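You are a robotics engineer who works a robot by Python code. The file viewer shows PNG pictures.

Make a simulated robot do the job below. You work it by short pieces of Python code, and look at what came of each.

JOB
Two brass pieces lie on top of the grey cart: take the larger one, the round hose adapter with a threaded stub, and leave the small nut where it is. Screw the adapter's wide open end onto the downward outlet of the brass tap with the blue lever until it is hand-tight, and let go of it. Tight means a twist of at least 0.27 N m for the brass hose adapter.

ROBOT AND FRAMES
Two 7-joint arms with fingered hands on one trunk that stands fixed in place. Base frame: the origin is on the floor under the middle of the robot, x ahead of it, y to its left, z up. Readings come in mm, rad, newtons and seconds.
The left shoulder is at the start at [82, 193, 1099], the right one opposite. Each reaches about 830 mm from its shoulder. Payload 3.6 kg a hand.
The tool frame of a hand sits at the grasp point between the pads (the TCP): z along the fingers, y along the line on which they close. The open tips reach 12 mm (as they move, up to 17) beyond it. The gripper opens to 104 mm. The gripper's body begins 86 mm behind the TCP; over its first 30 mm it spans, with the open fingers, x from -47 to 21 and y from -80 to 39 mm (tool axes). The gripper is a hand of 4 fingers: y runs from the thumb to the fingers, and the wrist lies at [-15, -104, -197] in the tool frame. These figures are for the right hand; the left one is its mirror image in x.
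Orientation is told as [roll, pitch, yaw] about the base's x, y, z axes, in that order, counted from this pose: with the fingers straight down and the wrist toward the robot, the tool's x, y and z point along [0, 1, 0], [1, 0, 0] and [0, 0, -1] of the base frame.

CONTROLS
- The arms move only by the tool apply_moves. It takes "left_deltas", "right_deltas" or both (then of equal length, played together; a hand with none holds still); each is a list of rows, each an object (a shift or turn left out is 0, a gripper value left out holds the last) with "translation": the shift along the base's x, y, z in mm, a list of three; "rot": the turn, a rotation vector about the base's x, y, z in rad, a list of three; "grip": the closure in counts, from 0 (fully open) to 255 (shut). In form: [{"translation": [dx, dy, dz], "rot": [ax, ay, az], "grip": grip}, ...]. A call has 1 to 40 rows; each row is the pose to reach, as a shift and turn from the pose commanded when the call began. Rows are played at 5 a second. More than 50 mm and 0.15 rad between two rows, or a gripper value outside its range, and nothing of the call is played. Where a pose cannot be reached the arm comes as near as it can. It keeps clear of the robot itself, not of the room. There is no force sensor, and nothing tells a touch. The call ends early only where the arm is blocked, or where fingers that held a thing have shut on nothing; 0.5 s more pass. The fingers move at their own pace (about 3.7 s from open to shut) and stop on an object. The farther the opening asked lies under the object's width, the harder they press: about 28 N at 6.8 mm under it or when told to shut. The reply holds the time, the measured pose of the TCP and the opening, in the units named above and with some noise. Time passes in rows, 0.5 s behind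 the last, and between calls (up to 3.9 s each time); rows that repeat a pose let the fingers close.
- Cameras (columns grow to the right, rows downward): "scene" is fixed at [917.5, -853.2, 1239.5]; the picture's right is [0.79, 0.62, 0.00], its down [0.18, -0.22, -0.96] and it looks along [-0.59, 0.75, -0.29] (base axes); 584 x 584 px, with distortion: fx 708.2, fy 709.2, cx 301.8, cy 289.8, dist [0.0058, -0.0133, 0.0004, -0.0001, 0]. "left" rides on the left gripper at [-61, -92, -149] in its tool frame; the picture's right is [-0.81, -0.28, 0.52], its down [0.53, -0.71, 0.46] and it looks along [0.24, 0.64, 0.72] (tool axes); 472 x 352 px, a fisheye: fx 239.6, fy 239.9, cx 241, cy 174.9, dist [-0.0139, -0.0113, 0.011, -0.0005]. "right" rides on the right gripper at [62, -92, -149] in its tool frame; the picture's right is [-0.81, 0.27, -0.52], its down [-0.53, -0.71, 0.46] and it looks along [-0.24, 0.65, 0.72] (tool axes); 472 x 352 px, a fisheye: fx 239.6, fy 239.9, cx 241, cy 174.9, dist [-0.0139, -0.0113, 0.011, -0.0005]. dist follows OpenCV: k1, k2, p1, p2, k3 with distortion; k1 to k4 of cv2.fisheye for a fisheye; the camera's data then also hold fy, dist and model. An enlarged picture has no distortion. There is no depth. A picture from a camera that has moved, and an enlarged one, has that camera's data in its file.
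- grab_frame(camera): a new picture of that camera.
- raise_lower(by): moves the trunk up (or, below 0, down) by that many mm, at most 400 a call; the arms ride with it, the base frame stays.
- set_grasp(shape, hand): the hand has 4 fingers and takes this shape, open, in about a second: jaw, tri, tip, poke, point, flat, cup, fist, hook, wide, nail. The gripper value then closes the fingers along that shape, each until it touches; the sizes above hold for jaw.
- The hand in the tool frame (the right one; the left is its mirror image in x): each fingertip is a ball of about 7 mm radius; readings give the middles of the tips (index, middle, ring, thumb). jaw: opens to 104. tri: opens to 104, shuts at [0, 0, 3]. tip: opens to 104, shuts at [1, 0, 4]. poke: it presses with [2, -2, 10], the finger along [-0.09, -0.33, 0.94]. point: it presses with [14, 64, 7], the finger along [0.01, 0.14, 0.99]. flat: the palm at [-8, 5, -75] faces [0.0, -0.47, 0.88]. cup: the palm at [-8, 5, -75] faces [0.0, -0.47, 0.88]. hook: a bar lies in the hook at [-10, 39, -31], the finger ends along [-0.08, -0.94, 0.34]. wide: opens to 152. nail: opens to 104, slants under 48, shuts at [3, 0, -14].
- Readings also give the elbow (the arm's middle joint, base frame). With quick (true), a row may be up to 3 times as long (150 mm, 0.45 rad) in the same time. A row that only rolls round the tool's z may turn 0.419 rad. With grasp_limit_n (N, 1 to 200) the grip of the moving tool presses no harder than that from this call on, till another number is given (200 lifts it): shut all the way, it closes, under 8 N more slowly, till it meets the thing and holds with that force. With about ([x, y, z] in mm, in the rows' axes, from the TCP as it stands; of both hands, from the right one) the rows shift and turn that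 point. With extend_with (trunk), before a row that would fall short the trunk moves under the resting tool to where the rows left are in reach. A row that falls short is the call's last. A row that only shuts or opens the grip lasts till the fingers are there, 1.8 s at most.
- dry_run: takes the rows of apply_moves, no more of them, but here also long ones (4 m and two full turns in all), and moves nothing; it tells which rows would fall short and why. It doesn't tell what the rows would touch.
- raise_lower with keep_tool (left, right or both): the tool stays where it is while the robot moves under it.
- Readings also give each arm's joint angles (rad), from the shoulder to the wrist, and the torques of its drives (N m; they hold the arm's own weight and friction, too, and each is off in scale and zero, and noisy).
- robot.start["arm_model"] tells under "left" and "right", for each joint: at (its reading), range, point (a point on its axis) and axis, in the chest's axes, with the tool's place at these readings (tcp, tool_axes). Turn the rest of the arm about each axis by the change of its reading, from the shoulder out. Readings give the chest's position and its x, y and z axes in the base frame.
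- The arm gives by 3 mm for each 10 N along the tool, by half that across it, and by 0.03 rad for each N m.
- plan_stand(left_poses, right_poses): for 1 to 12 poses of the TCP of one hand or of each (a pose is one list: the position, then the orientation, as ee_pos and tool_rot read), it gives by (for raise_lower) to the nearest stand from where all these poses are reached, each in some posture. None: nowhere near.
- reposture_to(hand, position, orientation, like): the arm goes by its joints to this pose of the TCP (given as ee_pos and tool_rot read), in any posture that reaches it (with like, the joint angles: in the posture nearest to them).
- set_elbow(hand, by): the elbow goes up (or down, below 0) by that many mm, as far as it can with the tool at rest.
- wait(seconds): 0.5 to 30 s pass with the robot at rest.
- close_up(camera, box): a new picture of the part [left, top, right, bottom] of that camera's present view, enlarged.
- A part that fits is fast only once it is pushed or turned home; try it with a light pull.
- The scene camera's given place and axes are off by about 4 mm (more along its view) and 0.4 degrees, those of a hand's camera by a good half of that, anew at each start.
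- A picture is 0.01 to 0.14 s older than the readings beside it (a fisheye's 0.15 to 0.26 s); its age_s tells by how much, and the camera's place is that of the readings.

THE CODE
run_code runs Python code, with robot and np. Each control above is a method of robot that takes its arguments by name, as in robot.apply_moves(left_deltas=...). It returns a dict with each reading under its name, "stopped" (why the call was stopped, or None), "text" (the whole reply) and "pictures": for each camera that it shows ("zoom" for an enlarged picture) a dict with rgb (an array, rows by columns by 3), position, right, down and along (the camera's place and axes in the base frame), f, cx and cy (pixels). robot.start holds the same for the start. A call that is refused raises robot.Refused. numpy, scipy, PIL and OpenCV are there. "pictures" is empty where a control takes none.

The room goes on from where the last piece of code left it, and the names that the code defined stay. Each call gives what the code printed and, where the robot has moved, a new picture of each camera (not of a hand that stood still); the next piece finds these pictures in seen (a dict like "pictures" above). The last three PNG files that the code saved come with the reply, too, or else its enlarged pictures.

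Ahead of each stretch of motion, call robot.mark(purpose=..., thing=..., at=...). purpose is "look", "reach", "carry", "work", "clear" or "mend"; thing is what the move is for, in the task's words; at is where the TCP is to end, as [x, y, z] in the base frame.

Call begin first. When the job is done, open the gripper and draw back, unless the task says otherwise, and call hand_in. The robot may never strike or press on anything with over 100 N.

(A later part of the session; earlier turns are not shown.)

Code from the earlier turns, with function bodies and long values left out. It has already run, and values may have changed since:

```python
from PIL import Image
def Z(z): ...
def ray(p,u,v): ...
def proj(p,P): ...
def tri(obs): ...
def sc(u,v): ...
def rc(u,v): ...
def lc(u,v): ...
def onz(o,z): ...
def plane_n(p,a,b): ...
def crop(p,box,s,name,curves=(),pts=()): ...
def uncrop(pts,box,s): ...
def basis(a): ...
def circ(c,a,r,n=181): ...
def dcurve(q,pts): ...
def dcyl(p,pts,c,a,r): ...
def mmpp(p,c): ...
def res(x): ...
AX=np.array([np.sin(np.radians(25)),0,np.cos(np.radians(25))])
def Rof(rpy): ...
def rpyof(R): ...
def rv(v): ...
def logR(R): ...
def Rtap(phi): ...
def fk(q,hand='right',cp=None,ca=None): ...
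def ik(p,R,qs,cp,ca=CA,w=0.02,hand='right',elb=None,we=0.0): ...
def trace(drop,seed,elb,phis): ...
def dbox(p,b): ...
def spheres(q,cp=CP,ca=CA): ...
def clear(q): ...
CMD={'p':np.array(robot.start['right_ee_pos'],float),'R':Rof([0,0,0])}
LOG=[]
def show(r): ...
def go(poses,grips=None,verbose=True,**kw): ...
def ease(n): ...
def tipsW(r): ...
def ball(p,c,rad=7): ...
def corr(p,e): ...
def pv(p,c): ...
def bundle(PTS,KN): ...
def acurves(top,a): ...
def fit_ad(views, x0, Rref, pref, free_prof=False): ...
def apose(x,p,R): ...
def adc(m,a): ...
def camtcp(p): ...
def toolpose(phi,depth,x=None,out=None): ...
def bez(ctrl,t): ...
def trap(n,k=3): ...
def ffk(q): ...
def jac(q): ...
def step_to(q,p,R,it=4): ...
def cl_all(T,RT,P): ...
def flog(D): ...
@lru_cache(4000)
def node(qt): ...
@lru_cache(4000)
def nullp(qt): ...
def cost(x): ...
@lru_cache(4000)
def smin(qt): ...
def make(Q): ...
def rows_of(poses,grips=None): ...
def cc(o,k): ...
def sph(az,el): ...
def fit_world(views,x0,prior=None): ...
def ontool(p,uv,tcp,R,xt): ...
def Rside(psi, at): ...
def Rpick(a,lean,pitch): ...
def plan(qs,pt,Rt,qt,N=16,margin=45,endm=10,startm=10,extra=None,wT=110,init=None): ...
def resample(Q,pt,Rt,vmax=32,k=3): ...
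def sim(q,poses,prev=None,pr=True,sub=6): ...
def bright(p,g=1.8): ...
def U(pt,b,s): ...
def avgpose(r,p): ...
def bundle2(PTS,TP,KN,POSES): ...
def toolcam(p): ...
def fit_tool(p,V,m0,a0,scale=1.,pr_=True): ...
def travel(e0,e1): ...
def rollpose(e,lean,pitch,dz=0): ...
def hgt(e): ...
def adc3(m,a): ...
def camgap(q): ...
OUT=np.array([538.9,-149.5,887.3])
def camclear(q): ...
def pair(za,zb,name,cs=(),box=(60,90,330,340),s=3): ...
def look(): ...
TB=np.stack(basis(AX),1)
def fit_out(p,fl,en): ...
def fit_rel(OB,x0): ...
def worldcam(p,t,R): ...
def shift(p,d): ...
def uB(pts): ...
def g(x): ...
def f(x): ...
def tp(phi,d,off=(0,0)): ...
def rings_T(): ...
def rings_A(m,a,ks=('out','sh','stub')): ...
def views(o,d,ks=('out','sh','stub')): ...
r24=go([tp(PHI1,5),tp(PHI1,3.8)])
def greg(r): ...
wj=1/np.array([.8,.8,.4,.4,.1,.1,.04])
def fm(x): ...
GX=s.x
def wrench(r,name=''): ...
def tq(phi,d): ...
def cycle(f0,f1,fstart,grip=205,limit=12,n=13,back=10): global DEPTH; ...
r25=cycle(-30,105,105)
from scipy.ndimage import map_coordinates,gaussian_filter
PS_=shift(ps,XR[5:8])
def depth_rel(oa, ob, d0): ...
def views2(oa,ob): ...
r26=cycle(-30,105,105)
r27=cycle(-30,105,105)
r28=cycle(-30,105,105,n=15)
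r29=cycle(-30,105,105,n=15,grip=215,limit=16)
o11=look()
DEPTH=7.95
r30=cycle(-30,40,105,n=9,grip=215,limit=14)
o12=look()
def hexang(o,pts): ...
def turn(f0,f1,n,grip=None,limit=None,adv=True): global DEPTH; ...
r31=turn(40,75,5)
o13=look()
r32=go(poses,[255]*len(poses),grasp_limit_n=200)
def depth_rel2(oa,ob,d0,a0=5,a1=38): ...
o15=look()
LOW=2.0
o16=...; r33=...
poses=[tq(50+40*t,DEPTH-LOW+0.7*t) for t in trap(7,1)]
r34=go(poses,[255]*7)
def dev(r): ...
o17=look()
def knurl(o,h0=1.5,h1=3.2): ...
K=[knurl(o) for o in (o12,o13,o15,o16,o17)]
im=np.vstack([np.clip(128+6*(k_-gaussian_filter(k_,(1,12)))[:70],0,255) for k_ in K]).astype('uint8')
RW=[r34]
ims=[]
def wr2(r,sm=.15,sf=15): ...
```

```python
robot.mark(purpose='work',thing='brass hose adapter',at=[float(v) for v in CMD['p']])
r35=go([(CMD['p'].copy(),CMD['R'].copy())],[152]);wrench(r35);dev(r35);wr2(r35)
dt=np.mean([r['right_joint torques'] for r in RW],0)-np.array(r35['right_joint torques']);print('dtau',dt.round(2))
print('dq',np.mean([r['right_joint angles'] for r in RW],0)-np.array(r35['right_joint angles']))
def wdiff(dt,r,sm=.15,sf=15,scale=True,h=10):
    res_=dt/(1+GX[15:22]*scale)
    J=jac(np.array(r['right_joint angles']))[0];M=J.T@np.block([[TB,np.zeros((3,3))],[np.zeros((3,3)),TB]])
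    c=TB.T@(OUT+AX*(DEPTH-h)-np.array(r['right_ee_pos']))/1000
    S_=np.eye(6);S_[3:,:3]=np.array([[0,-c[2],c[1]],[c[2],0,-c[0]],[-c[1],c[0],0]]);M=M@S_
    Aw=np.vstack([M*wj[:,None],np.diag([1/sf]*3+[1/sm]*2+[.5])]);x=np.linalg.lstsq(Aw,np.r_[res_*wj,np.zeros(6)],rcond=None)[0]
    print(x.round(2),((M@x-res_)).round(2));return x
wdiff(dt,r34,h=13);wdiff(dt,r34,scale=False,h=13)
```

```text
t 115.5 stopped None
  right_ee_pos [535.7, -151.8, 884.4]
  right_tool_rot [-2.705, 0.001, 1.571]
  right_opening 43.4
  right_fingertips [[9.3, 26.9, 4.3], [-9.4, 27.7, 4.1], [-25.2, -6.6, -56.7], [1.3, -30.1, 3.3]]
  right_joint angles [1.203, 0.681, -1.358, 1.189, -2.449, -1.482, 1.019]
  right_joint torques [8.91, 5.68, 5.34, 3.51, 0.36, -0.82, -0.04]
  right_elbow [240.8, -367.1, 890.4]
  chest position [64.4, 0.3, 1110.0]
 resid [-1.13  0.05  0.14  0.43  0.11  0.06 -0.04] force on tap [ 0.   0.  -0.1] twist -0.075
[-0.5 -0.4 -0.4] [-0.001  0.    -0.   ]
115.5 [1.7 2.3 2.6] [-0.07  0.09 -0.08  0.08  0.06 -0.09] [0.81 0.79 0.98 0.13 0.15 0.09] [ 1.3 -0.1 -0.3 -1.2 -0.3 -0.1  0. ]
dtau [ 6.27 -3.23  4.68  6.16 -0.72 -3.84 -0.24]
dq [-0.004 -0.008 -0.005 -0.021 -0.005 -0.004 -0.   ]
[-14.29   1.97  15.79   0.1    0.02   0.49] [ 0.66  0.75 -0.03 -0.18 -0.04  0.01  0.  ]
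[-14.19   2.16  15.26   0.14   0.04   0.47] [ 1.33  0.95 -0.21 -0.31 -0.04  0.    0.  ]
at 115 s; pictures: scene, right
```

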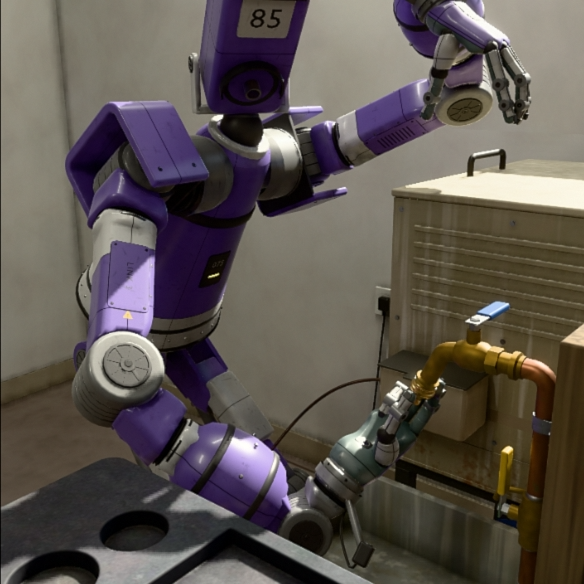

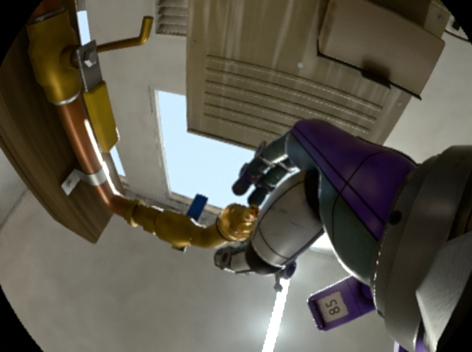

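```python
def Rr(r): return Rof(r['right_tool_rot']) if Rof.__code__.co_argcount==1 else Rof(*r['right_tool_rot'])
def chest(r):
    u,_,vt=np.linalg.svd(np.array(r['chest axes']).T);return np.array(r['chest position']),u@vt
pc0,Rc0=chest(r35)
for r in RW:
    pc1,Rc1=chest(r);Dc=Rc0@Rc1.T
    p=pc0+Dc@(np.array(r['right_ee_pos'])-pc1);R=Dc@Rr(r)
    J=jac(np.array(r['right_joint angles']))[0];v=J@(np.array(r['right_joint angles'])-np.array(r35['right_joint angles']))
    print(r['chest position'],logR(Dc.T).round(4),'| arm',(TB.T@(p-np.array(r35['right_ee_pos']))).round(1),(TB.T@logR(R@Rr(r35).T)).round(4),'| Jdq',(TB.T@v[:3]*1000).round(1),(TB.T@v[3:]).round(4))
print()
for c,r in LOG[-14:]:
    pc1,Rc1=chest(r);Dc=Rc0@Rc1.T
    p=pc0+Dc@(np.array(r['right_ee_pos'])-pc1);R=Dc@Rr(r)
    print(r['time'],logR(Dc.T).round(4),(TB.T@(p-c['p'])).round(1),(TB.T@logR(R@c['R'].T)).round(4),end=' ');wrench(r)
o18=look()
```

```text
[66.5, -0.5, 1109.6] [ 0.001  0.002 -0.   ] | arm [ 2.3  0.6 -6.3] [-0.01   0.006 -0.008] | Jdq [ 2.9  0.5 -6.3] [-0.011  0.006 -0.009]
[66.5, -0.4, 1109.6] [ 0.001  0.002 -0.   ] | arm [ 2.4  0.5 -6.2] [-0.008  0.004 -0.006] | Jdq [ 2.5  0.9 -6.2] [-0.008  0.005 -0.006]
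[66.5, -0.4, 1109.6] [ 0.001  0.002 -0.   ] | arm [ 2.4  0.6 -6.2] [-0.008  0.004 -0.006] | Jdq [ 2.5  0.9 -6.2] [-0.008  0.005 -0.006]
[66.5, -0.4, 1109.6] [ 0.001  0.002 -0.   ] | arm [ 2.4  0.6 -6.2] [-0.008  0.004 -0.006] | Jdq [ 2.5  0.9 -6.2] [-0.008  0.005 -0.006]

55.9 [ 0. -0. -0.] [-1.2  1.5  0.3] [ 0.    -0.002  0.004]  resid [ 0.65  0.36  0.35  0.73 -0.1  -0.15 -0.05] force on tap [-0.3 -0.4  1.5] twist -0.057
59.7 [-0.  0. -0.] [-0.6  1.3  1.3] [-0.008 -0.    -0.001]  resid [-1.26  0.72  0.28 -0.97  0.4  -0.8  -0.03] force on tap [-1.6 -4.5 -1.8] twist 0.139
60.4 [-0.  0. -0.] [0.1 1.4 2.3] [-0.005 -0.002  0.001]  resid [-4.36  1.17 -1.65 -0.78 -0.47 -0.29 -0.05] force on tap [-1.9 -2.6 -7.3] twist -0.015
67.8 [ 0.  0. -0.] [-0.5  1.2  0.7] [-0.005  0.001  0.001]  resid [-1.85 -0.55 -0.98 -0.06 -0.61 -0.69  0.01] force on tap [-3.4 -0.8 -3.6] twist 0.137
74.9 [-0.  0. -0.] [-0.8 -0.2  1.1] [-0.001  0.004  0.001]  resid [-2.75 -0.06 -1.43 -0.48 -0.66 -0.5   0.02] force on tap [-2.7 -1.2 -5.5] twist 0.108
82.2 [-0.     0.001 -0.   ] [-1.1 -1.6  1.4] [ 0.     0.002 -0.001]  resid [-1.36 -0.72 -0.84 -0.27 -0.3  -0.07  0.04] force on tap [-0.6 -0.  -2.6] twist 0.053
90.1 [ 0.  0. -0.] [-0.7 -0.2  1.7] [-0.006 -0.002 -0.003]  resid [-2.14 -0.9  -0.02  0.32 -0.19 -0.22 -0.04] force on tap [-1.4  0.  -1.4] twist -0.011
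98.0 [ 0. -0. -0.] [0.5 0.4 2.9] [-0.002  0.003 -0.   ]  resid [-3.61 -0.48 -1.89  0.27 -1.23 -0.6  -0.01] force on tap [-4.5  0.5 -6.4] twist 0.074
104.1 [ 0.  0. -0.] [-0.4  1.1  0.9] [-0.001  0.005  0.003]  resid [ 0.04 -1.42 -1.42  0.86 -0.79 -0.09 -0.03] force on tap [-3.4  2.1 -1.4] twist 0.146
105.4 [ 0.  0. -0.] [-0.5  1.3  0.8] [-0.002  0.003 -0.002]  resid [-0.65 -1.82 -0.55  1.03 -0.62 -0.34  0.06] force on tap [-2.5  1.8 -0.5] twist 0.171
107.2 [ 0.  0. -0.] [-1.  -0.3  3.4] [-0.001 -0.001 -0.005]  resid [-3.96 -1.96 -2.79  0.03 -1.5  -0.31  0.26] force on tap [-3.   1.8 -7.9] twist 0.318
110.9 [ 0.  0. -0.] [-0.4  0.2 -0.8] [-0.002  0.001  0.003]  resid [-0.34 -0.88 -0.19  0.41 -0.28 -0.09 -0.07] force on tap [-1.2  0.9 -0.1] twist -0.03
112.8 [ 0.001  0.002 -0.   ] [ 1.8  0.2 -6.6] [-0.011  0.007 -0.008]  resid [ 6.4  -2.86  5.01  6.65 -0.57 -3.86 -0.26] force on tap [-14.4   2.   16.4] twist 0.44
115.5 [0. 0. 0.] [-0.5 -0.4 -0.4] [-0.001  0.    -0.   ]  resid [-1.13  0.05  0.14  0.43  0.11  0.06 -0.04] force on tap [ 0.   0.  -0.1] twist -0.075
at 115 s; pictures: 247_zoom.png, 248_zoom.png, 249_zoom.png
```

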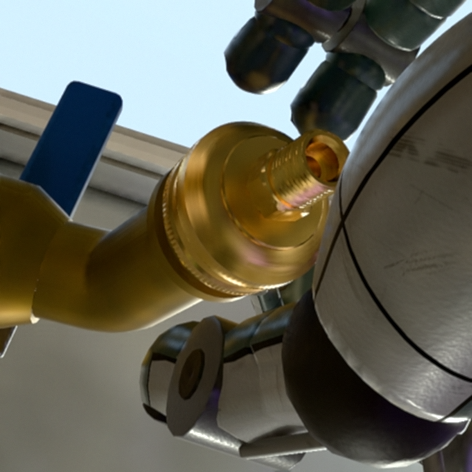

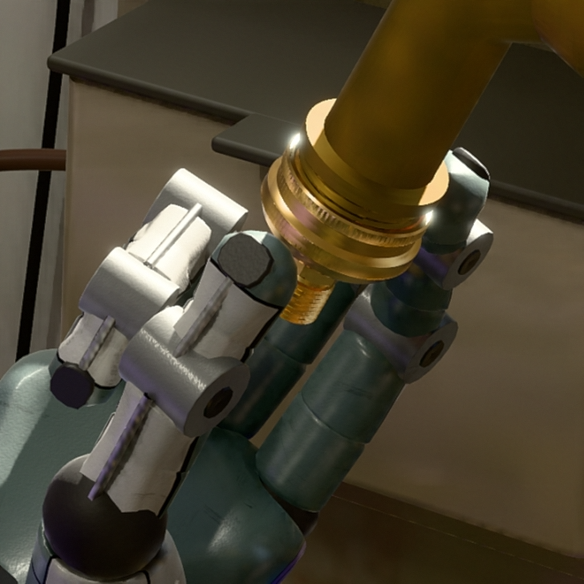

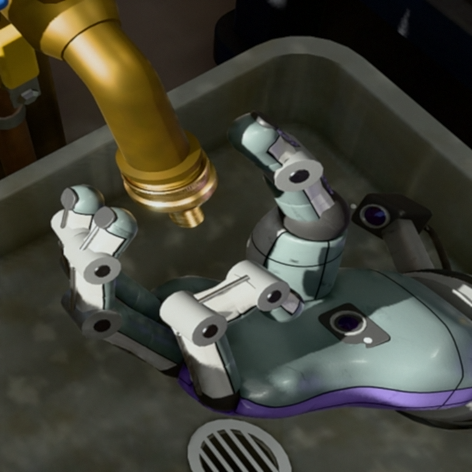

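```python
d0=DEPTH-LOW+0.7;d1=DEPTH+1.0
poses=[tq(90+(35-90)*t,d0+(d1-d0)*t) for t in trap(5,1)];gr=[156]*5
gr[-1]=168;poses.append(poses[-1]);gr.append(255)
for t in trap(8,2): poses.append(tq(35+35*t,d1));gr.append(255)
d=robot.dry_run(right_deltas=rows_of(poses,gr));print(d['text'])
if 'every row' in d['text']:
    robot.mark(purpose='work',thing='brass hose adapter',at=[float(v) for v in poses[-1][0]])
    r36=go(poses,gr,grasp_limit_n=200);wrench(r36);wr2(r36);dev(r36)
    o19=look();print(depth_rel2(o16,o19,DEPTH),depth_rel2(o18,o19,DEPTH));views2(o18,o19)
    K=[knurl(o) for o in (o16,o18,o19)]
    im=np.vstack([np.clip(128+6*(k_-gaussian_filter(k_,(1,12)))[:50],0,255) for k_ in K]).astype('uint8')
    Image.fromarray(im).resize((1500,450),Image.BICUBIC).save('b.png')
```

```text
every row is in reach
right fingertips at the last pose, as now bent (base frame): [[554.0, -128.0, 884.0], [540.0, -122.0, 890.0], [490.0, -150.0, 847.0], [530.0, -179.0, 894.0]]
t 119.5 stopped None
  right_ee_pos [539.0, -151.9, 889.7]
  right_tool_rot [-2.732, 0.154, 1.244]
  right_opening 18.7
  right_fingertips [[9.9, 15.9, 3.3], [-8.1, 18.4, 3.1], [-24.5, -4.1, -65.8], [-6.3, -15.9, 1.8]]
  right_joint angles [1.103, 0.763, -1.25, 1.417, -2.346, -1.206, 0.627]
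  right_joint torques [6.14, 5.57, 2.9, 4.49, -1.01, -1.41, 0.16]
  right_elbow [214.2, -387.9, 892.8]
  chest position [64.9, 0.5, 1109.9]
 resid [-3.15 -0.46 -2.81  0.41 -0.97 -0.39  0.17] force on tap [-4.9 -0.1 -6.7] twist 0.364
119.5 [ 0.9  2.4 -3.6] [-4.97 -0.15 -6.73  0.01 -0.01  0.35] [0.85 0.82 0.95 0.13 0.14 0.09] [-0.3  0.3  0.3  0.2 -0.1  0.1  0. ]
[ 0.8 -0.4  3.4] [-0.005 -0.    -0.011]
(0.0, 1.0) (-0.02, 1.0)
at 120 s; pictures: scene, right, a.png, b.png
```

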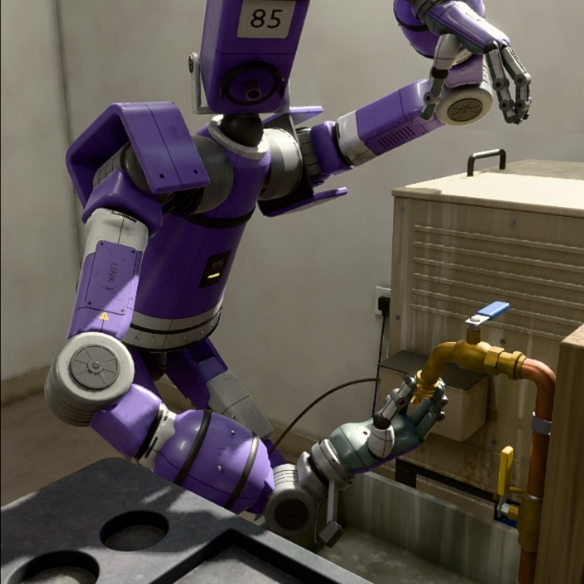

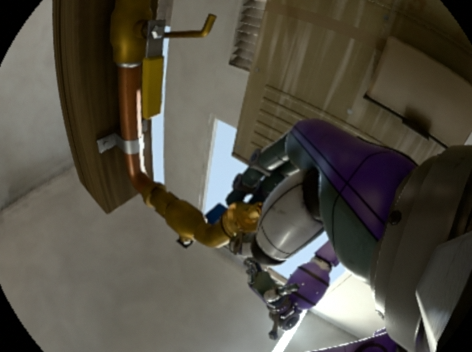

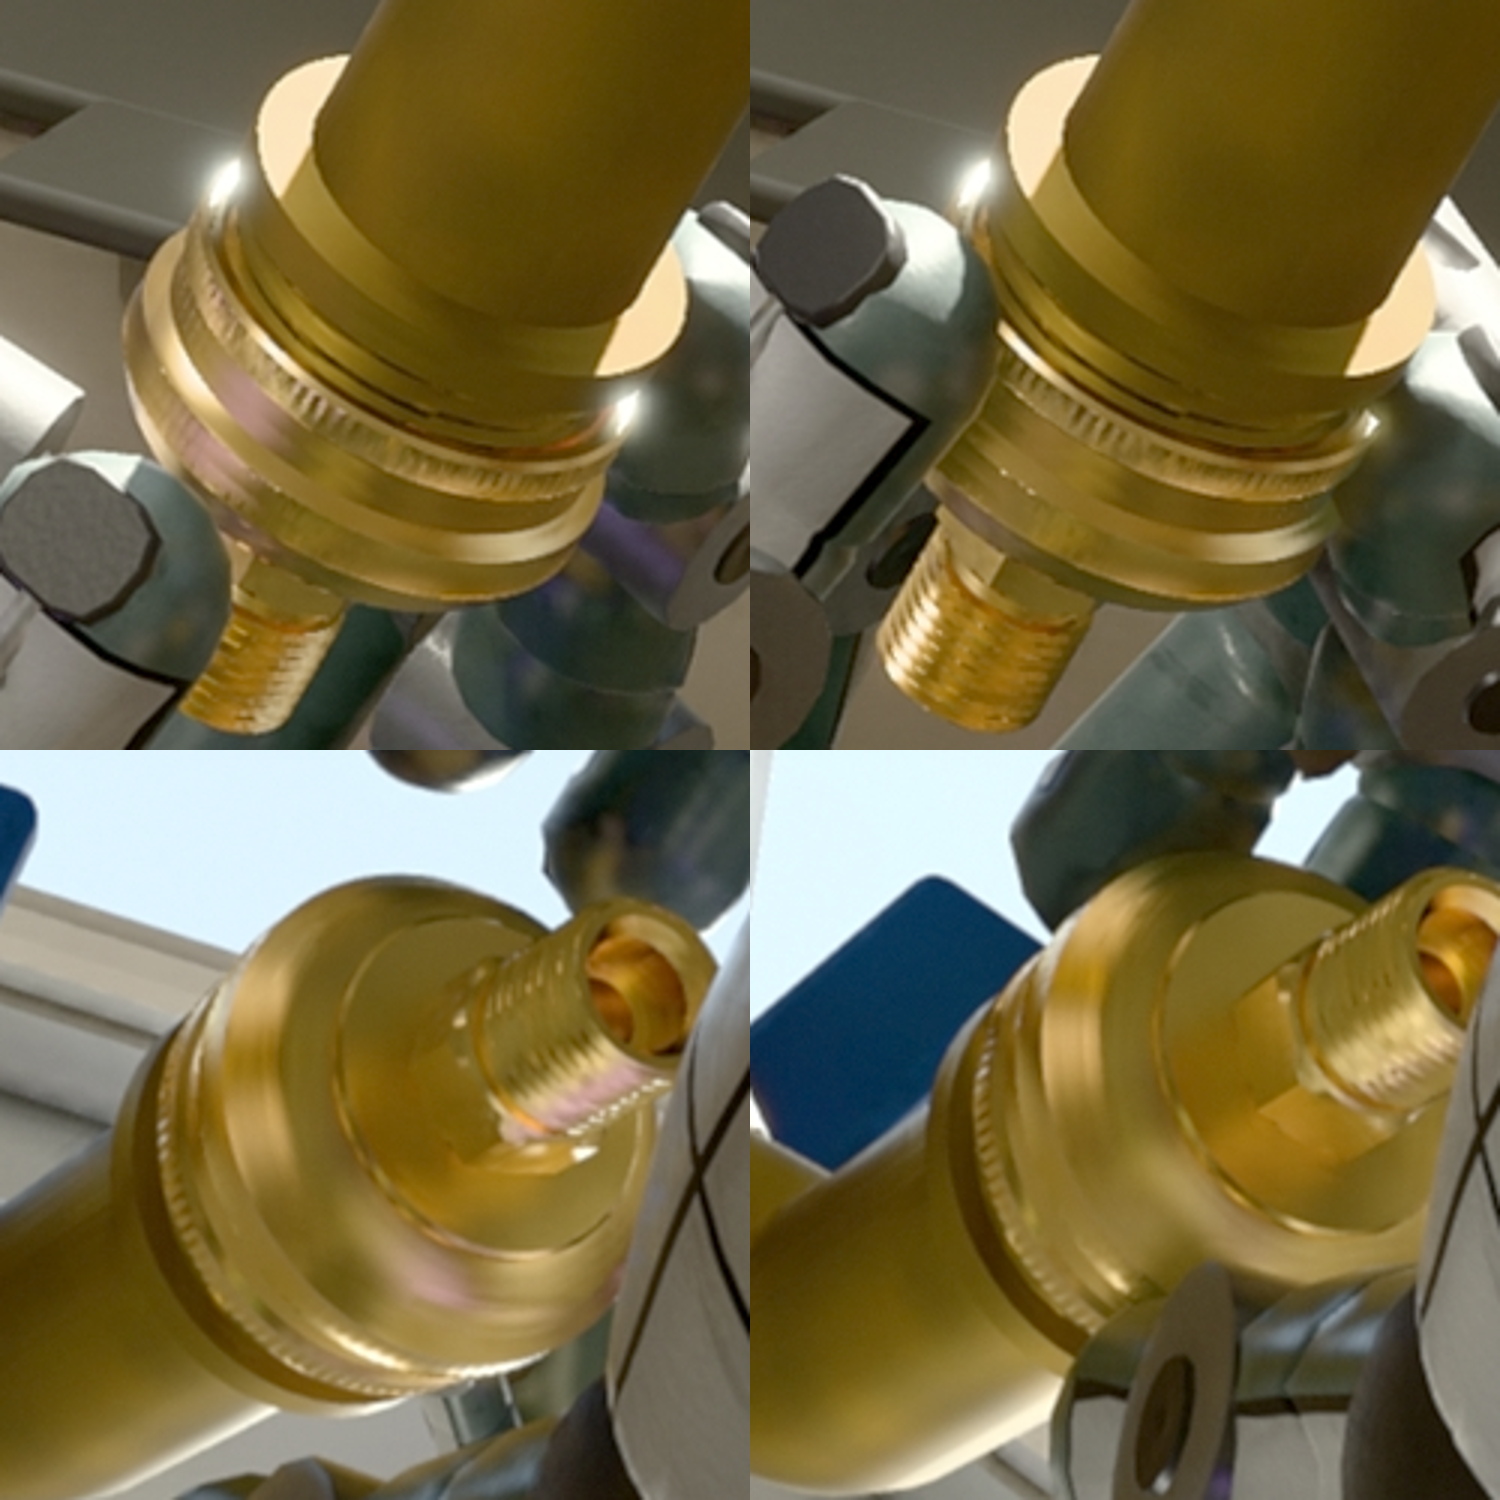

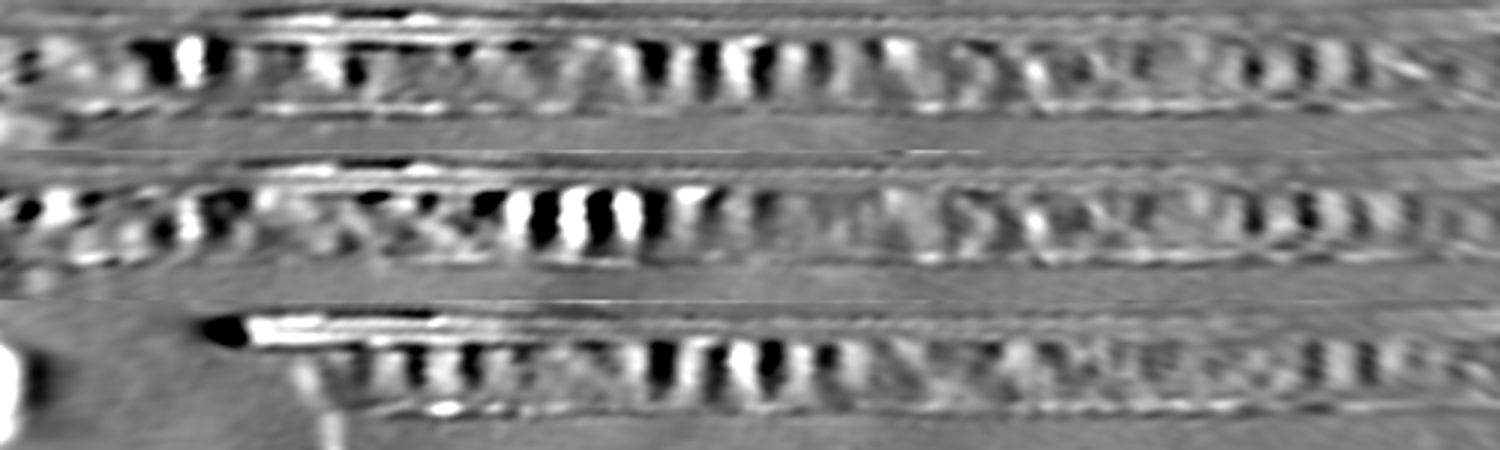

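```python
poses=[]
for t in trap(7,1):
    p,R=tq(70+28*t,DEPTH+1.0-2.0*min(1,1.5*t));poses.append((p-R[:,1]*2.5*min(1,1.5*t),R))
robot.mark(purpose='work',thing='brass hose adapter',at=[float(v) for v in poses[-1][0]])
r37=go(poses,[255]*7);wrench(r37);wr2(r37);dev(r37)
o20=look();print(depth_rel2(o16,o20,DEPTH),depth_rel2(o19,o20,DEPTH));views2(o19,o20)
K=[knurl(o) for o in (o15,o16,o19,o20)]
im=np.vstack([np.clip(128+6*(k_-gaussian_filter(k_,(1,12)))[:50],0,255) for k_ in K]).astype('uint8')
Image.fromarray(im).resize((1500,600),Image.BICUBIC).save('b.png')
```

```text
t 121.4 stopped None
  right_ee_pos [542.8, -148.8, 885.0]
  right_tool_rot [-2.703, -0.05, 1.691]
  right_opening 8.9
  right_fingertips [[8.6, 9.7, 2.9], [-4.2, 16.2, 3.9], [-24.5, -4.1, -65.8], [13.2, 6.9, -5.4]]
  right_joint angles [1.234, 0.621, -1.361, 1.075, -2.485, -1.576, 1.175]
  right_joint torques [6.23, 12.86, 5.18, 2.29, 0.56, -6.04, -0.57]
  right_elbow [253.6, -351.0, 891.4]
  chest position [68.3, 3.0, 1109.0]
 resid [-4.88  7.    0.29 -0.5   0.23 -5.35 -0.57] force on tap [-19.7 -18.8  -8.9] twist 0.408
121.4 [-4.5 -0.7 -1. ] [-19.56 -18.92  -9.04   0.04  -0.01   0.35] [0.84 0.79 1.01 0.13 0.15 0.09] [ 0.5  0.7 -0.2  0.2 -0.1  0.1  0. ]
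[5.1 5.  2.9] [-0.006  0.005 -0.01 ]
(0.0, 1.0) (0.0, 1.0)
at 121 s; pictures: scene, right, a.png, b.png
```

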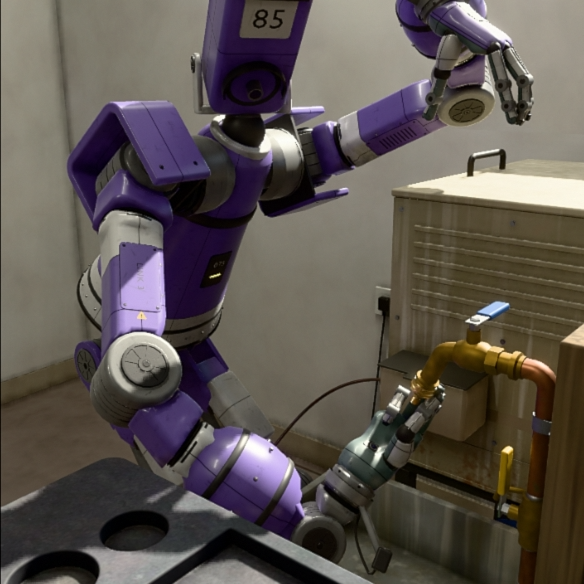

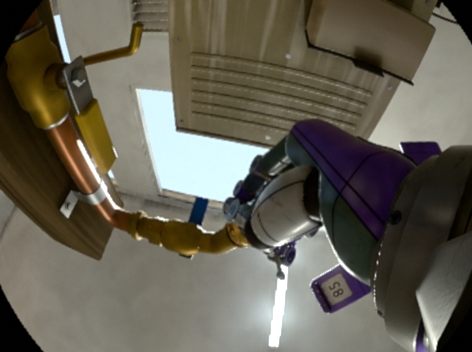

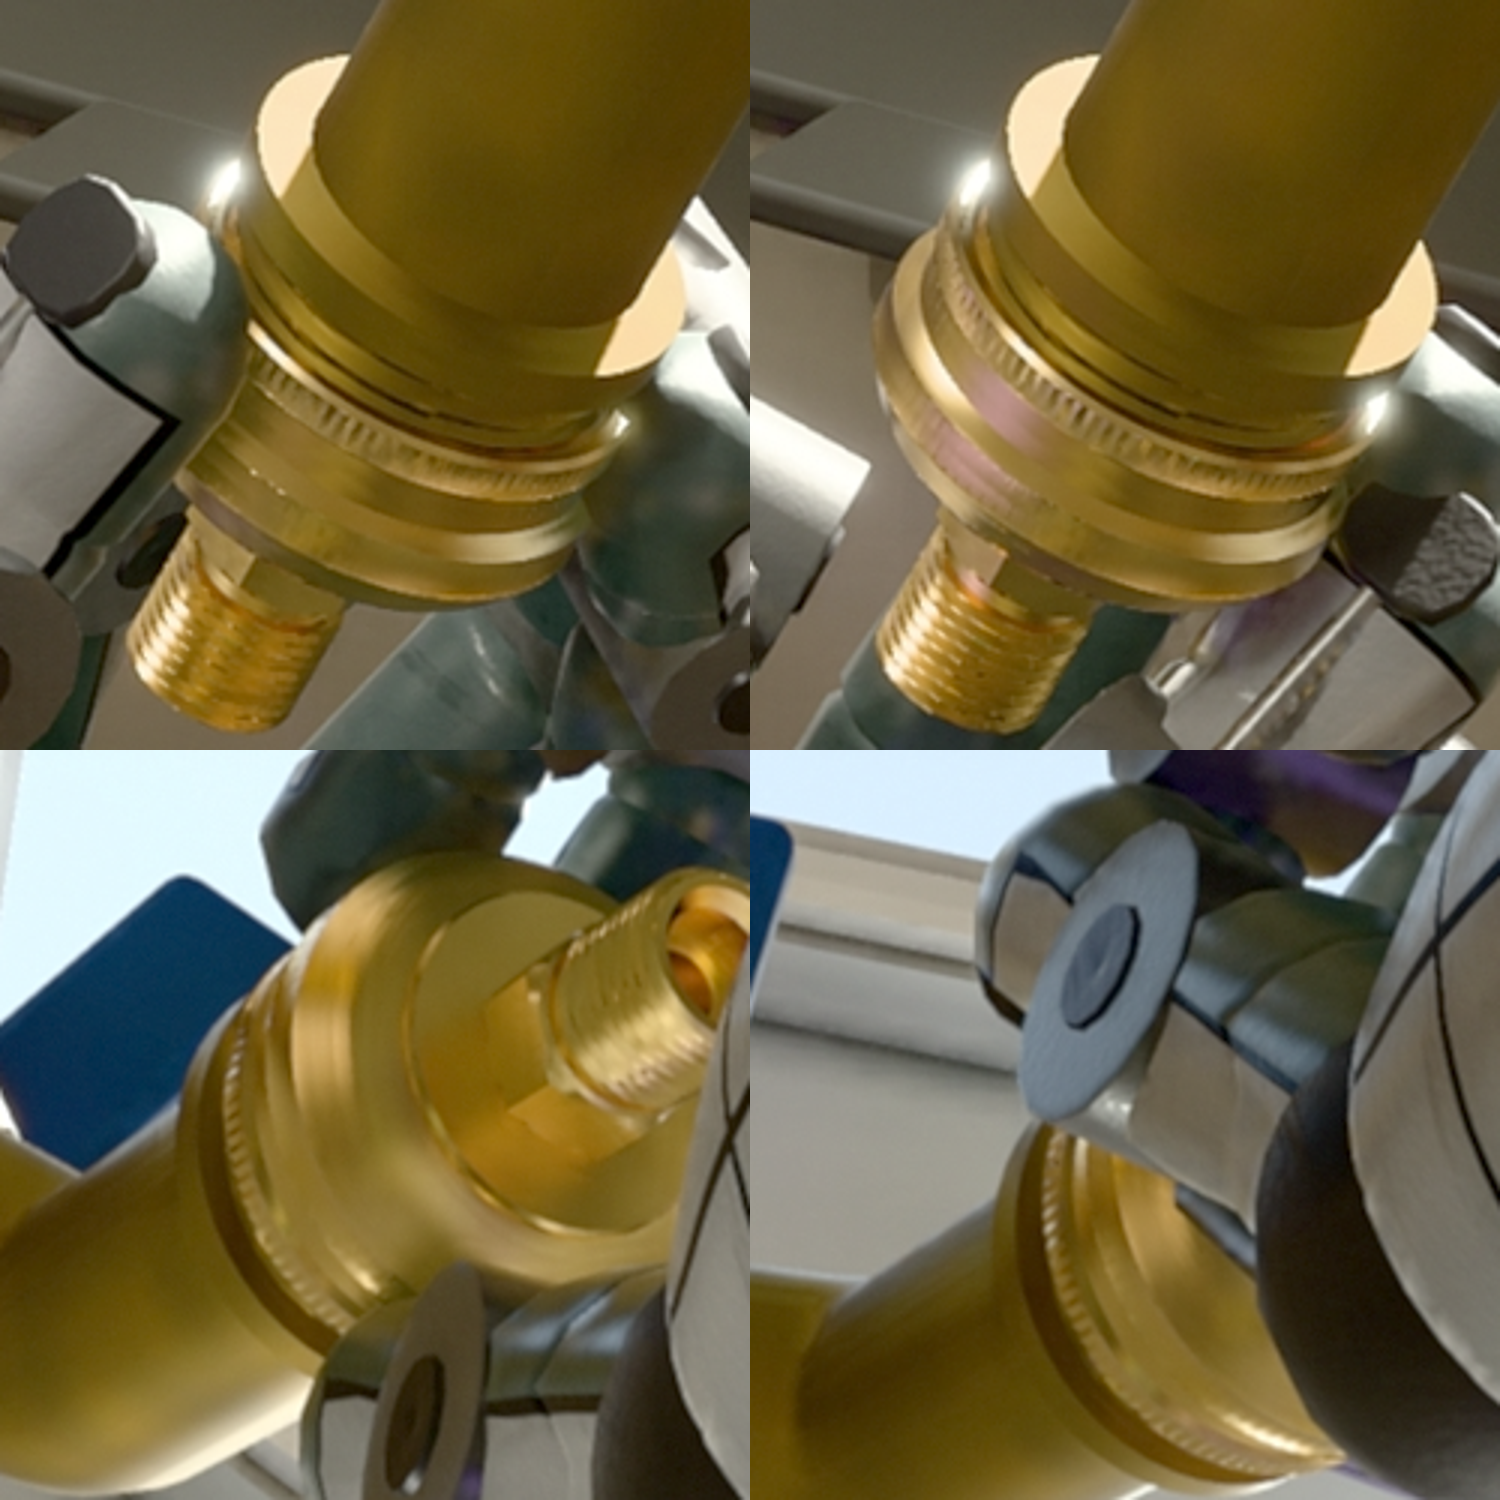

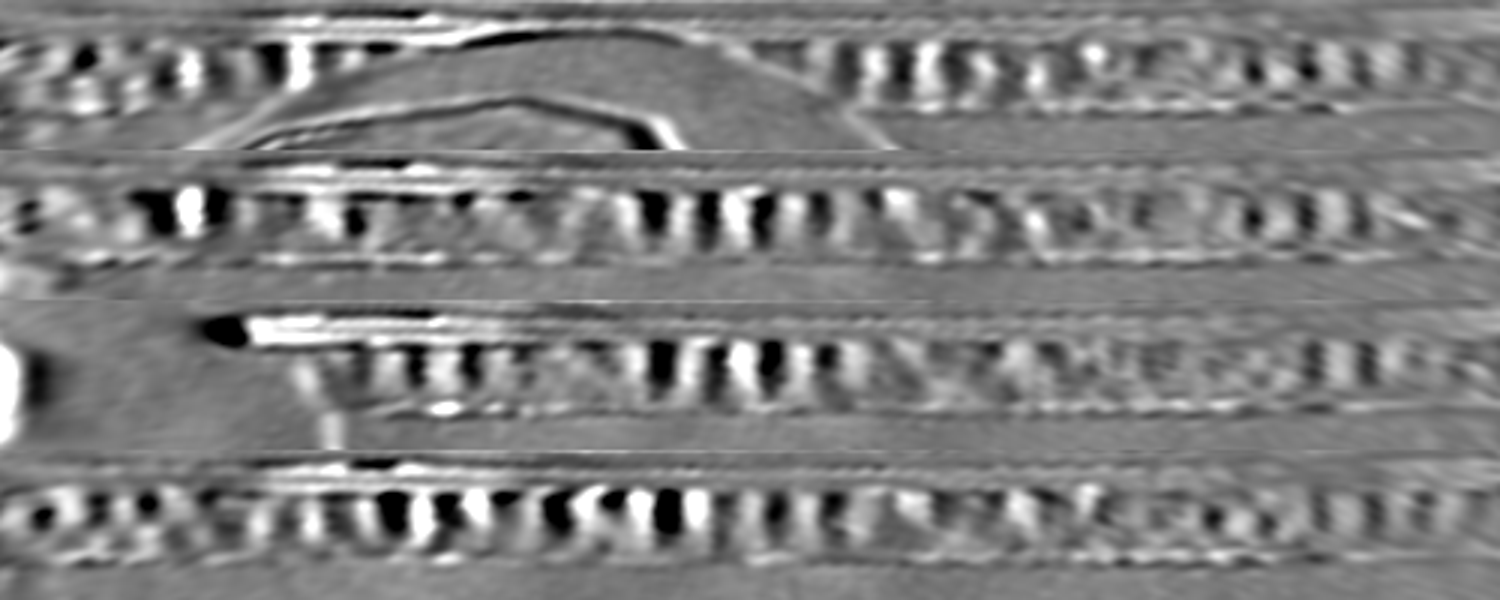

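```python
p0,Rs=CMD['p'].copy(),CMD['R'].copy()
loc=[(7,5,1),(14,8,-2),(18,8,-11),(18,6,-25),(14,2,-41)]
poses=[(p0+Rs@np.array(v,float),Rs) for v in loc]
pa=poses[-1][0]
for v,f in [((-18,-7,-8),95),((-42,-16,-11),90),((-66,-25,-10),85),((-85,-32,-8),81),((-96,-36,-7),79),((-100,-37,-7),78)]:
    poses.append((pa+np.array(v),Rtap(f)))
gr=[152]*5+[120]*6
sim(r37['right_joint angles'],poses)
print(robot.dry_run(right_deltas=rows_of(poses,gr))['text'])
print('stub end',OUT+AX*(DEPTH-31.5))
```

```text
[ 543. -148.  883.] 9 0.0 [ 1.23  0.6  -1.36  1.04 -2.49 -1.6   1.18] 0.0 [ 255. -346.  887.] 1 tap 3.0
[ 548. -144.  877.] 8 0.0 [ 1.24  0.57 -1.36  0.99 -2.49 -1.61  1.2 ] 0.0 [ 259. -336.  884.] 1 tap -1.0
[ 547. -143.  867.] 10 0.0 [ 1.23  0.53 -1.37  0.93 -2.49 -1.65  1.21] 0.0 [ 261. -328.  880.] 1 tap 5.0
[ 542. -145.  855.] 14 0.0 [ 1.22  0.51 -1.37  0.87 -2.5  -1.69  1.21] 0.0 [ 259. -321.  874.] 1 tap 18.0
[ 532. -150.  842.] 17 0.0 [ 1.19  0.5  -1.38  0.83 -2.51 -1.73  1.21] 0.0 [ 255. -318.  869.] 13 rim2 16.0
[ 514. -157.  834.] 21 0.052 [ 1.15  0.56 -1.37  0.92 -2.51 -1.7   1.12] 0.0 [ 239. -334.  867.] 13 rim2 7.0
[ 490. -166.  831.] 26 0.087 [ 1.08  0.65 -1.36  1.08 -2.5  -1.63  0.99] 0.0 [ 217. -359.  870.] 13 rim2 1.0
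[ 466. -175.  832.] 26 0.087 [ 1.02  0.74 -1.35  1.23 -2.49 -1.57  0.86] 0.0 [ 196. -382.  876.] 13 rim2 -1.0
[ 447. -182.  834.] 20 0.07 [ 0.96  0.8  -1.34  1.33 -2.47 -1.53  0.76] 0.0 [ 179. -398.  883.] 13 rim1 -8.0
[ 436. -186.  835.] 12 0.035 [ 0.93  0.84 -1.34  1.38 -2.47 -1.52  0.7 ] 0.0 [ 170. -406.  886.] 13 rim1 -9.0
[ 432. -187.  835.] 4 0.017 [ 0.92  0.85 -1.33  1.4  -2.46 -1.51  0.68] 0.0 [ 167. -408.  887.] 13 rim1 -9.0
every row is in reach
right fingertips at the last pose, as now bent (base frame): [[443.0, -179.0, 833.0], [433.0, -170.0, 839.0], [381.0, -186.0, 786.0], [442.0, -184.0, 824.0]]
stub end [ 529.219 -149.5    866.538]
at 121 s; pictures: scene
```

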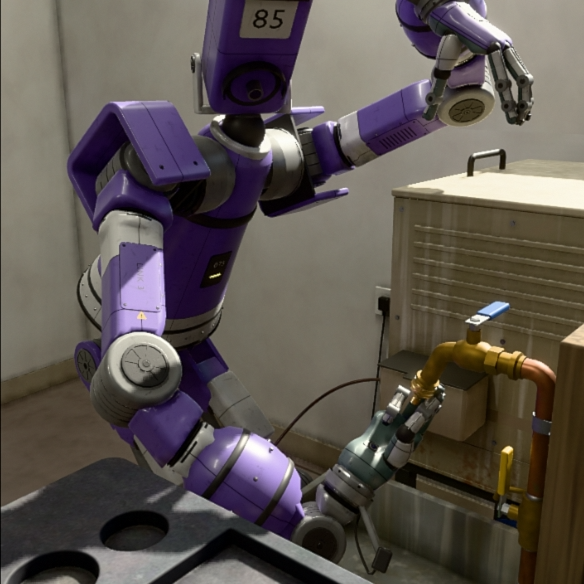

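```python
loc=[(6,5,1),(11,7,-1),(14,7,-5),(14,6,-10),(12,4,-14),(9,2,-17),(5,1,-19)]
rel=[(p0+Rs@np.array(v,float),Rs) for v in loc]
pa=rel[-1][0]
END=pa+np.array([-95,10,40.])
away=[(pa+(END-pa)*t,Rtap(98-18*t)) for t in trap(8,2)]
sim(r37['right_joint angles'],rel+away)
print(robot.dry_run(right_deltas=rows_of(rel+away,[100]*15))['text'])
robot.mark(purpose='clear',thing='brass hose adapter',at=[float(v) for v in pa])
r38=go(rel,[100]*7);wrench(r38);dev(r38)
o21=look();print(depth_rel2(o20,o21,DEPTH))
K=[knurl(o) for o in (o16,o19,o20,o21)]
im=np.vstack([np.clip(128+6*(k_-gaussian_filter(k_,(1,12)))[:50],0,255) for k_ in K]).astype('uint8')
Image.fromarray(im).resize((1500,600),Image.BICUBIC).save('b.png')
Image.fromarray(np.hstack([np.array(Image.fromarray(Z(z_)['rgb'].astype('uint8')).resize((560,560))) for z_ in o21])).save('a.png')
```

```text
[ 542. -148.  883.] 8 0.0 [ 1.23  0.6  -1.36  1.05 -2.49 -1.59  1.18] 0.0 [ 254. -347.  887.] 1 tap 3.0
[ 546. -145.  879.] 6 0.0 [ 1.24  0.58 -1.36  1.01 -2.49 -1.6   1.19] 0.0 [ 257. -340.  885.] 1 tap 0.0
[ 547. -145.  875.] 5 0.0 [ 1.24  0.56 -1.37  0.98 -2.49 -1.62  1.2 ] 0.0 [ 259. -335.  883.] 1 tap 1.0
[ 545. -146.  870.] 5 0.0 [ 1.23  0.56 -1.37  0.96 -2.49 -1.64  1.2 ] 0.0 [ 258. -333.  881.] 1 tap 4.0
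[ 541. -148.  867.] 5 0.0 [ 1.22  0.56 -1.37  0.96 -2.5  -1.65  1.2 ] 0.0 [ 256. -334.  880.] 0 tap 8.0
[ 538. -151.  865.] 5 0.0 [ 1.21  0.57 -1.37  0.97 -2.5  -1.65  1.19] 0.0 [ 254. -337.  880.] 0 tap 7.0
[ 533. -152.  865.] 5 0.0 [ 1.21  0.58 -1.37  0.99 -2.5  -1.65  1.18] 0.0 [ 251. -341.  880.] 0 tap 6.0
[ 528. -152.  867.] 6 0.017 [ 1.2   0.61 -1.37  1.04 -2.5  -1.62  1.15] 0.0 [ 246. -348.  882.] 0 tap 5.0
[ 517. -150.  872.] 12 0.035 [ 1.17  0.66 -1.36  1.15 -2.49 -1.57  1.08] 0.0 [ 236. -361.  884.] 0 tap 7.0
[ 502. -149.  879.] 17 0.052 [ 1.14  0.72 -1.35  1.29 -2.48 -1.49  0.98] 0.0 [ 223. -378.  889.] 15 cart 11.0
[ 486. -147.  885.] 17 0.052 [ 1.1   0.78 -1.34  1.41 -2.47 -1.43  0.88] 0.0 [ 209. -392.  893.] 15 cart 7.0
[ 470. -145.  892.] 17 0.052 [ 1.06  0.83 -1.33  1.52 -2.45 -1.38  0.79] 0.0 [ 197. -404.  898.] 15 cart 9.0
[ 454. -144.  899.] 17 0.052 [ 1.02  0.88 -1.32  1.62 -2.43 -1.33  0.69] 0.0 [ 184. -415.  902.] 15 cart 16.0
[ 444. -143.  903.] 12 0.035 [ 0.99  0.9  -1.31  1.69 -2.42 -1.3   0.62] 0.0 [ 177. -421.  905.] 15 cart 23.0
[ 438. -142.  905.] 6 0.017 [ 0.98  0.92 -1.31  1.72 -2.41 -1.29  0.59] 0.0 [ 173. -424.  907.] 15 cart 26.0
every row is in reach
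right fingertips at the last pose, as now bent (base frame): [[449.0, -134.0, 904.0], [439.0, -125.0, 909.0], [387.0, -142.0, 856.0], [449.0, -139.0, 895.0]]
t 123.1 stopped None
  right_ee_pos [533.9, -152.8, 864.8]
  right_tool_rot [-2.71, -0.06, 1.698]
  right_opening 64.9
  right_fingertips [[8.5, 39.2, 4.0], [-9.1, 38.7, 3.5], [-24.7, -7.7, -55.6], [0.5, -39.4, 2.3]]
  right_joint angles [1.208, 0.583, -1.372, 0.986, -2.496, -1.649, 1.183]
  right_joint torques [9.85, 5.16, 4.56, 2.82, 0.36, -0.75, -0.02]
  right_elbow [248.8, -341.0, 879.4]
  chest position [64.1, -0.0, 1108.6]
 resid [-0.46 -0.08  0.15  0.27  0.03  0.04 -0.02] force on tap [0.  0.3 0.2] twist -0.036
[ 0.7 -0.7 -0.1] [ 0.001 -0.001  0.001]
(0.0, 0.99)
at 123 s; pictures: scene, right, b.png, a.png
```

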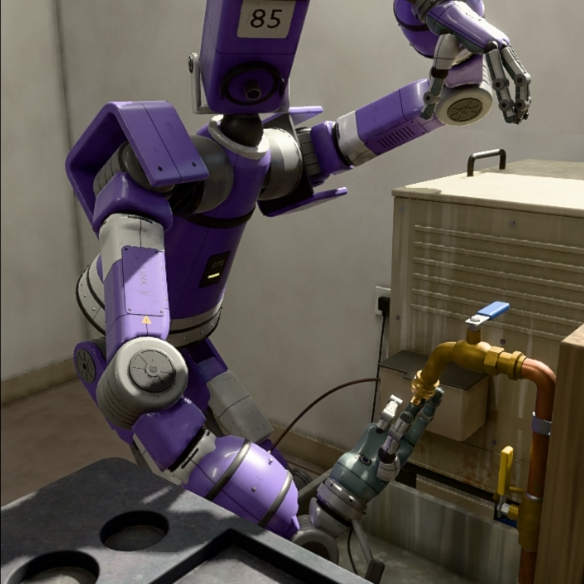

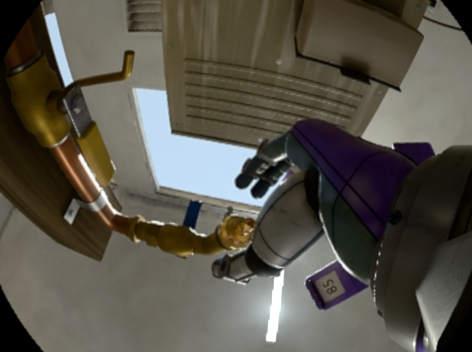

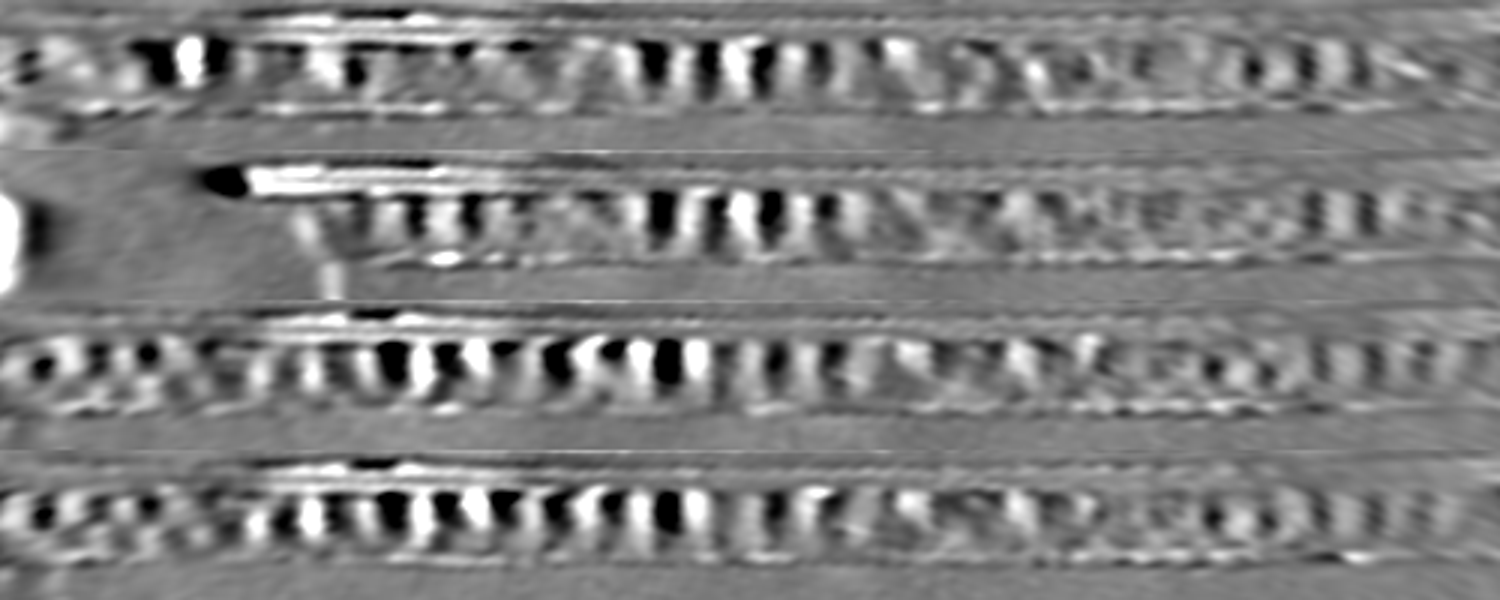

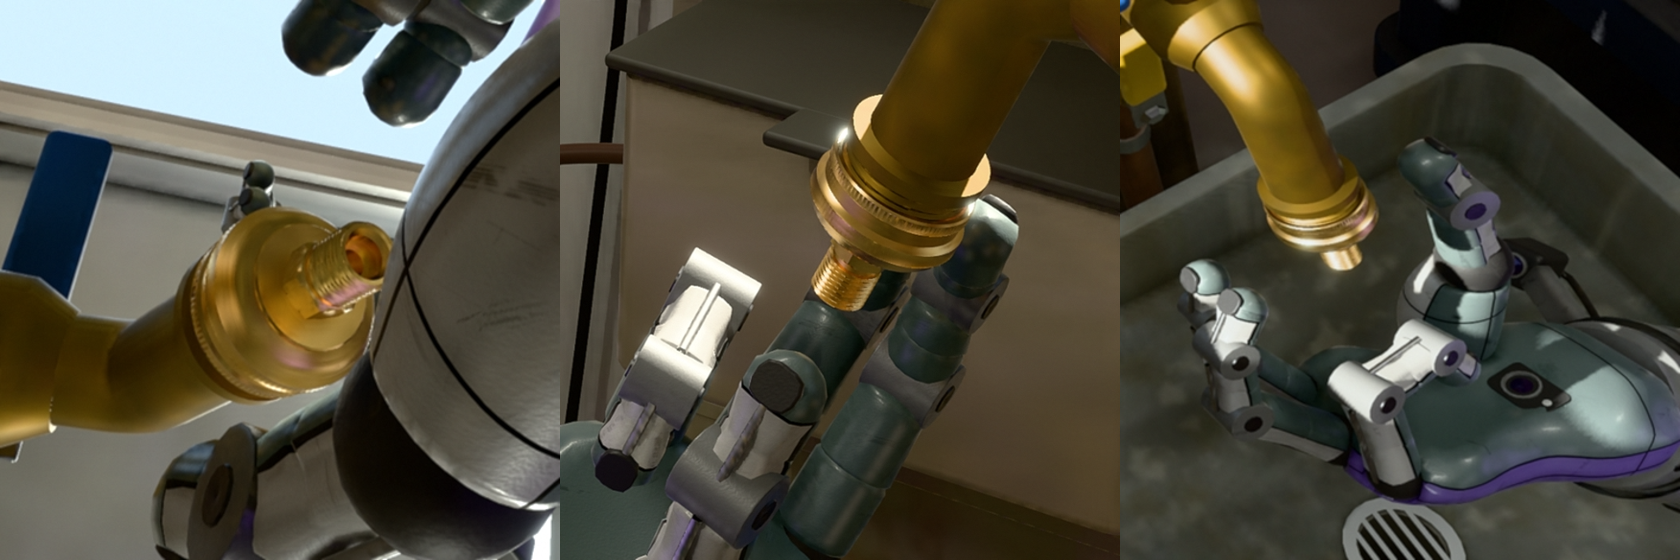

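```python
pa=CMD['p'].copy();END=pa+np.array([-110,45,58.])
away=[(pa+(END-pa)*t,Rtap(98-26*t)) for t in trap(8,2)]
sim(r38['right_joint angles'],away)
d=robot.dry_run(right_deltas=rows_of(away,[0]*8));print(d['text'])
q=np.array(r38['right_joint angles']);pv_=(CMD['p'],CMD['R']);mins=[]
for ps_ in away:
    q=sim(q,[ps_],prev=pv_,pr=False);pv_=ps_;mins.append(node(tuple(q))[2].min())
if 'every row' in d['text'] and min(mins)>3:
    robot.mark(purpose='clear',thing='brass hose adapter',at=[float(v) for v in END])
    r39=go(away,[0]*8);wrench(r39)
    o22=look();print(depth_rel2(o21,o22,DEPTH),depth_rel2(o13,o22,DEPTH))
    ims=[]
    for o in (o12,o13,o16,o19,o20,o22):
        crop(bright(Z(o[1]),1.5),(275,240,345,310),7,'a.png');ims.append(np.array(Image.open('a.png')))
    Image.fromarray(np.vstack([np.hstack(ims[:3]),np.hstack(ims[3:])])).save('b.png')
    zz=robot.close_up(camera='scene',box=[390,280,570,460])
    Image.fromarray(np.hstack([np.array(Image.fromarray(Z(z_)['rgb'].astype('uint8')).resize((560,560))) for z_ in (zz,o22[1],o22[2])])).save('a.png')
```

```text
[ 527. -150.  868.] 7 0.025 [ 1.19  0.61 -1.37  1.06 -2.49 -1.61  1.13] 0.0 [ 245. -350.  882.] 0 tap 6.0
[ 515. -145.  875.] 15 0.05 [ 1.16  0.67 -1.36  1.2  -2.49 -1.53  1.04] 0.0 [ 234. -365.  885.] 1 tap 4.0
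[ 497. -137.  885.] 22 0.076 [ 1.12  0.74 -1.34  1.37 -2.47 -1.42  0.9 ] 0.0 [ 218. -382.  889.] 15 cart 13.0
[ 478. -130.  894.] 22 0.076 [ 1.07  0.79 -1.33  1.52 -2.44 -1.33  0.76] 0.0 [ 203. -396.  893.] 15 cart 15.0
[ 460. -122.  904.] 22 0.076 [ 1.02  0.84 -1.31  1.66 -2.41 -1.25  0.62] 0.0 [ 189. -406.  896.] 15 cart 23.0
[ 442. -115.  914.] 22 0.076 [ 0.96  0.87 -1.29  1.78 -2.37 -1.18  0.47] 0.0 [ 175. -414.  897.] 15 cart 35.0
[ 429. -110.  920.] 15 0.05 [ 0.93  0.89 -1.27  1.86 -2.34 -1.14  0.37] 0.0 [ 166. -418.  897.] 15 cart 44.0
[ 423. -107.  923.] 7 0.025 [ 0.91  0.9  -1.27  1.89 -2.33 -1.12  0.32] 0.0 [ 161. -420.  897.] 15 cart 49.0
every row is in reach
right fingertips at the last pose, as now bent (base frame): [[443.0, -73.0, 919.0], [428.0, -67.0, 926.0], [376.0, -106.0, 885.0], [413.0, -145.0, 931.0]]
t 125.1 stopped None
  right_ee_pos [423.2, -106.5, 924.5]
  right_tool_rot [-2.721, 0.132, 1.288]
  right_opening 104.0
  right_fingertips [[9.4, 59.3, 3.3], [-9.1, 58.8, 3.5], [-24.7, -7.7, -55.6], [0.7, -59.8, 1.2]]
  right_joint angles [0.927, 0.906, -1.29, 1.899, -2.311, -1.126, 0.312]
  right_joint torques [5.85, 6.69, 4.39, 5.32, -0.36, -1.14, 0.04]
  right_elbow [163.6, -423.5, 899.6]
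  chest position [64.0, -0.0, 1109.0]
 resid [ 0.41  0.82 -0.46 -0.42 -0.03 -0.16  0.05] force on tap [-0.6 -1.5 -1.4] twist 0.099
(0.0, 1.0) (0.06, 1.0)
at 125 s; pictures: scene, right, b.png, a.png
```

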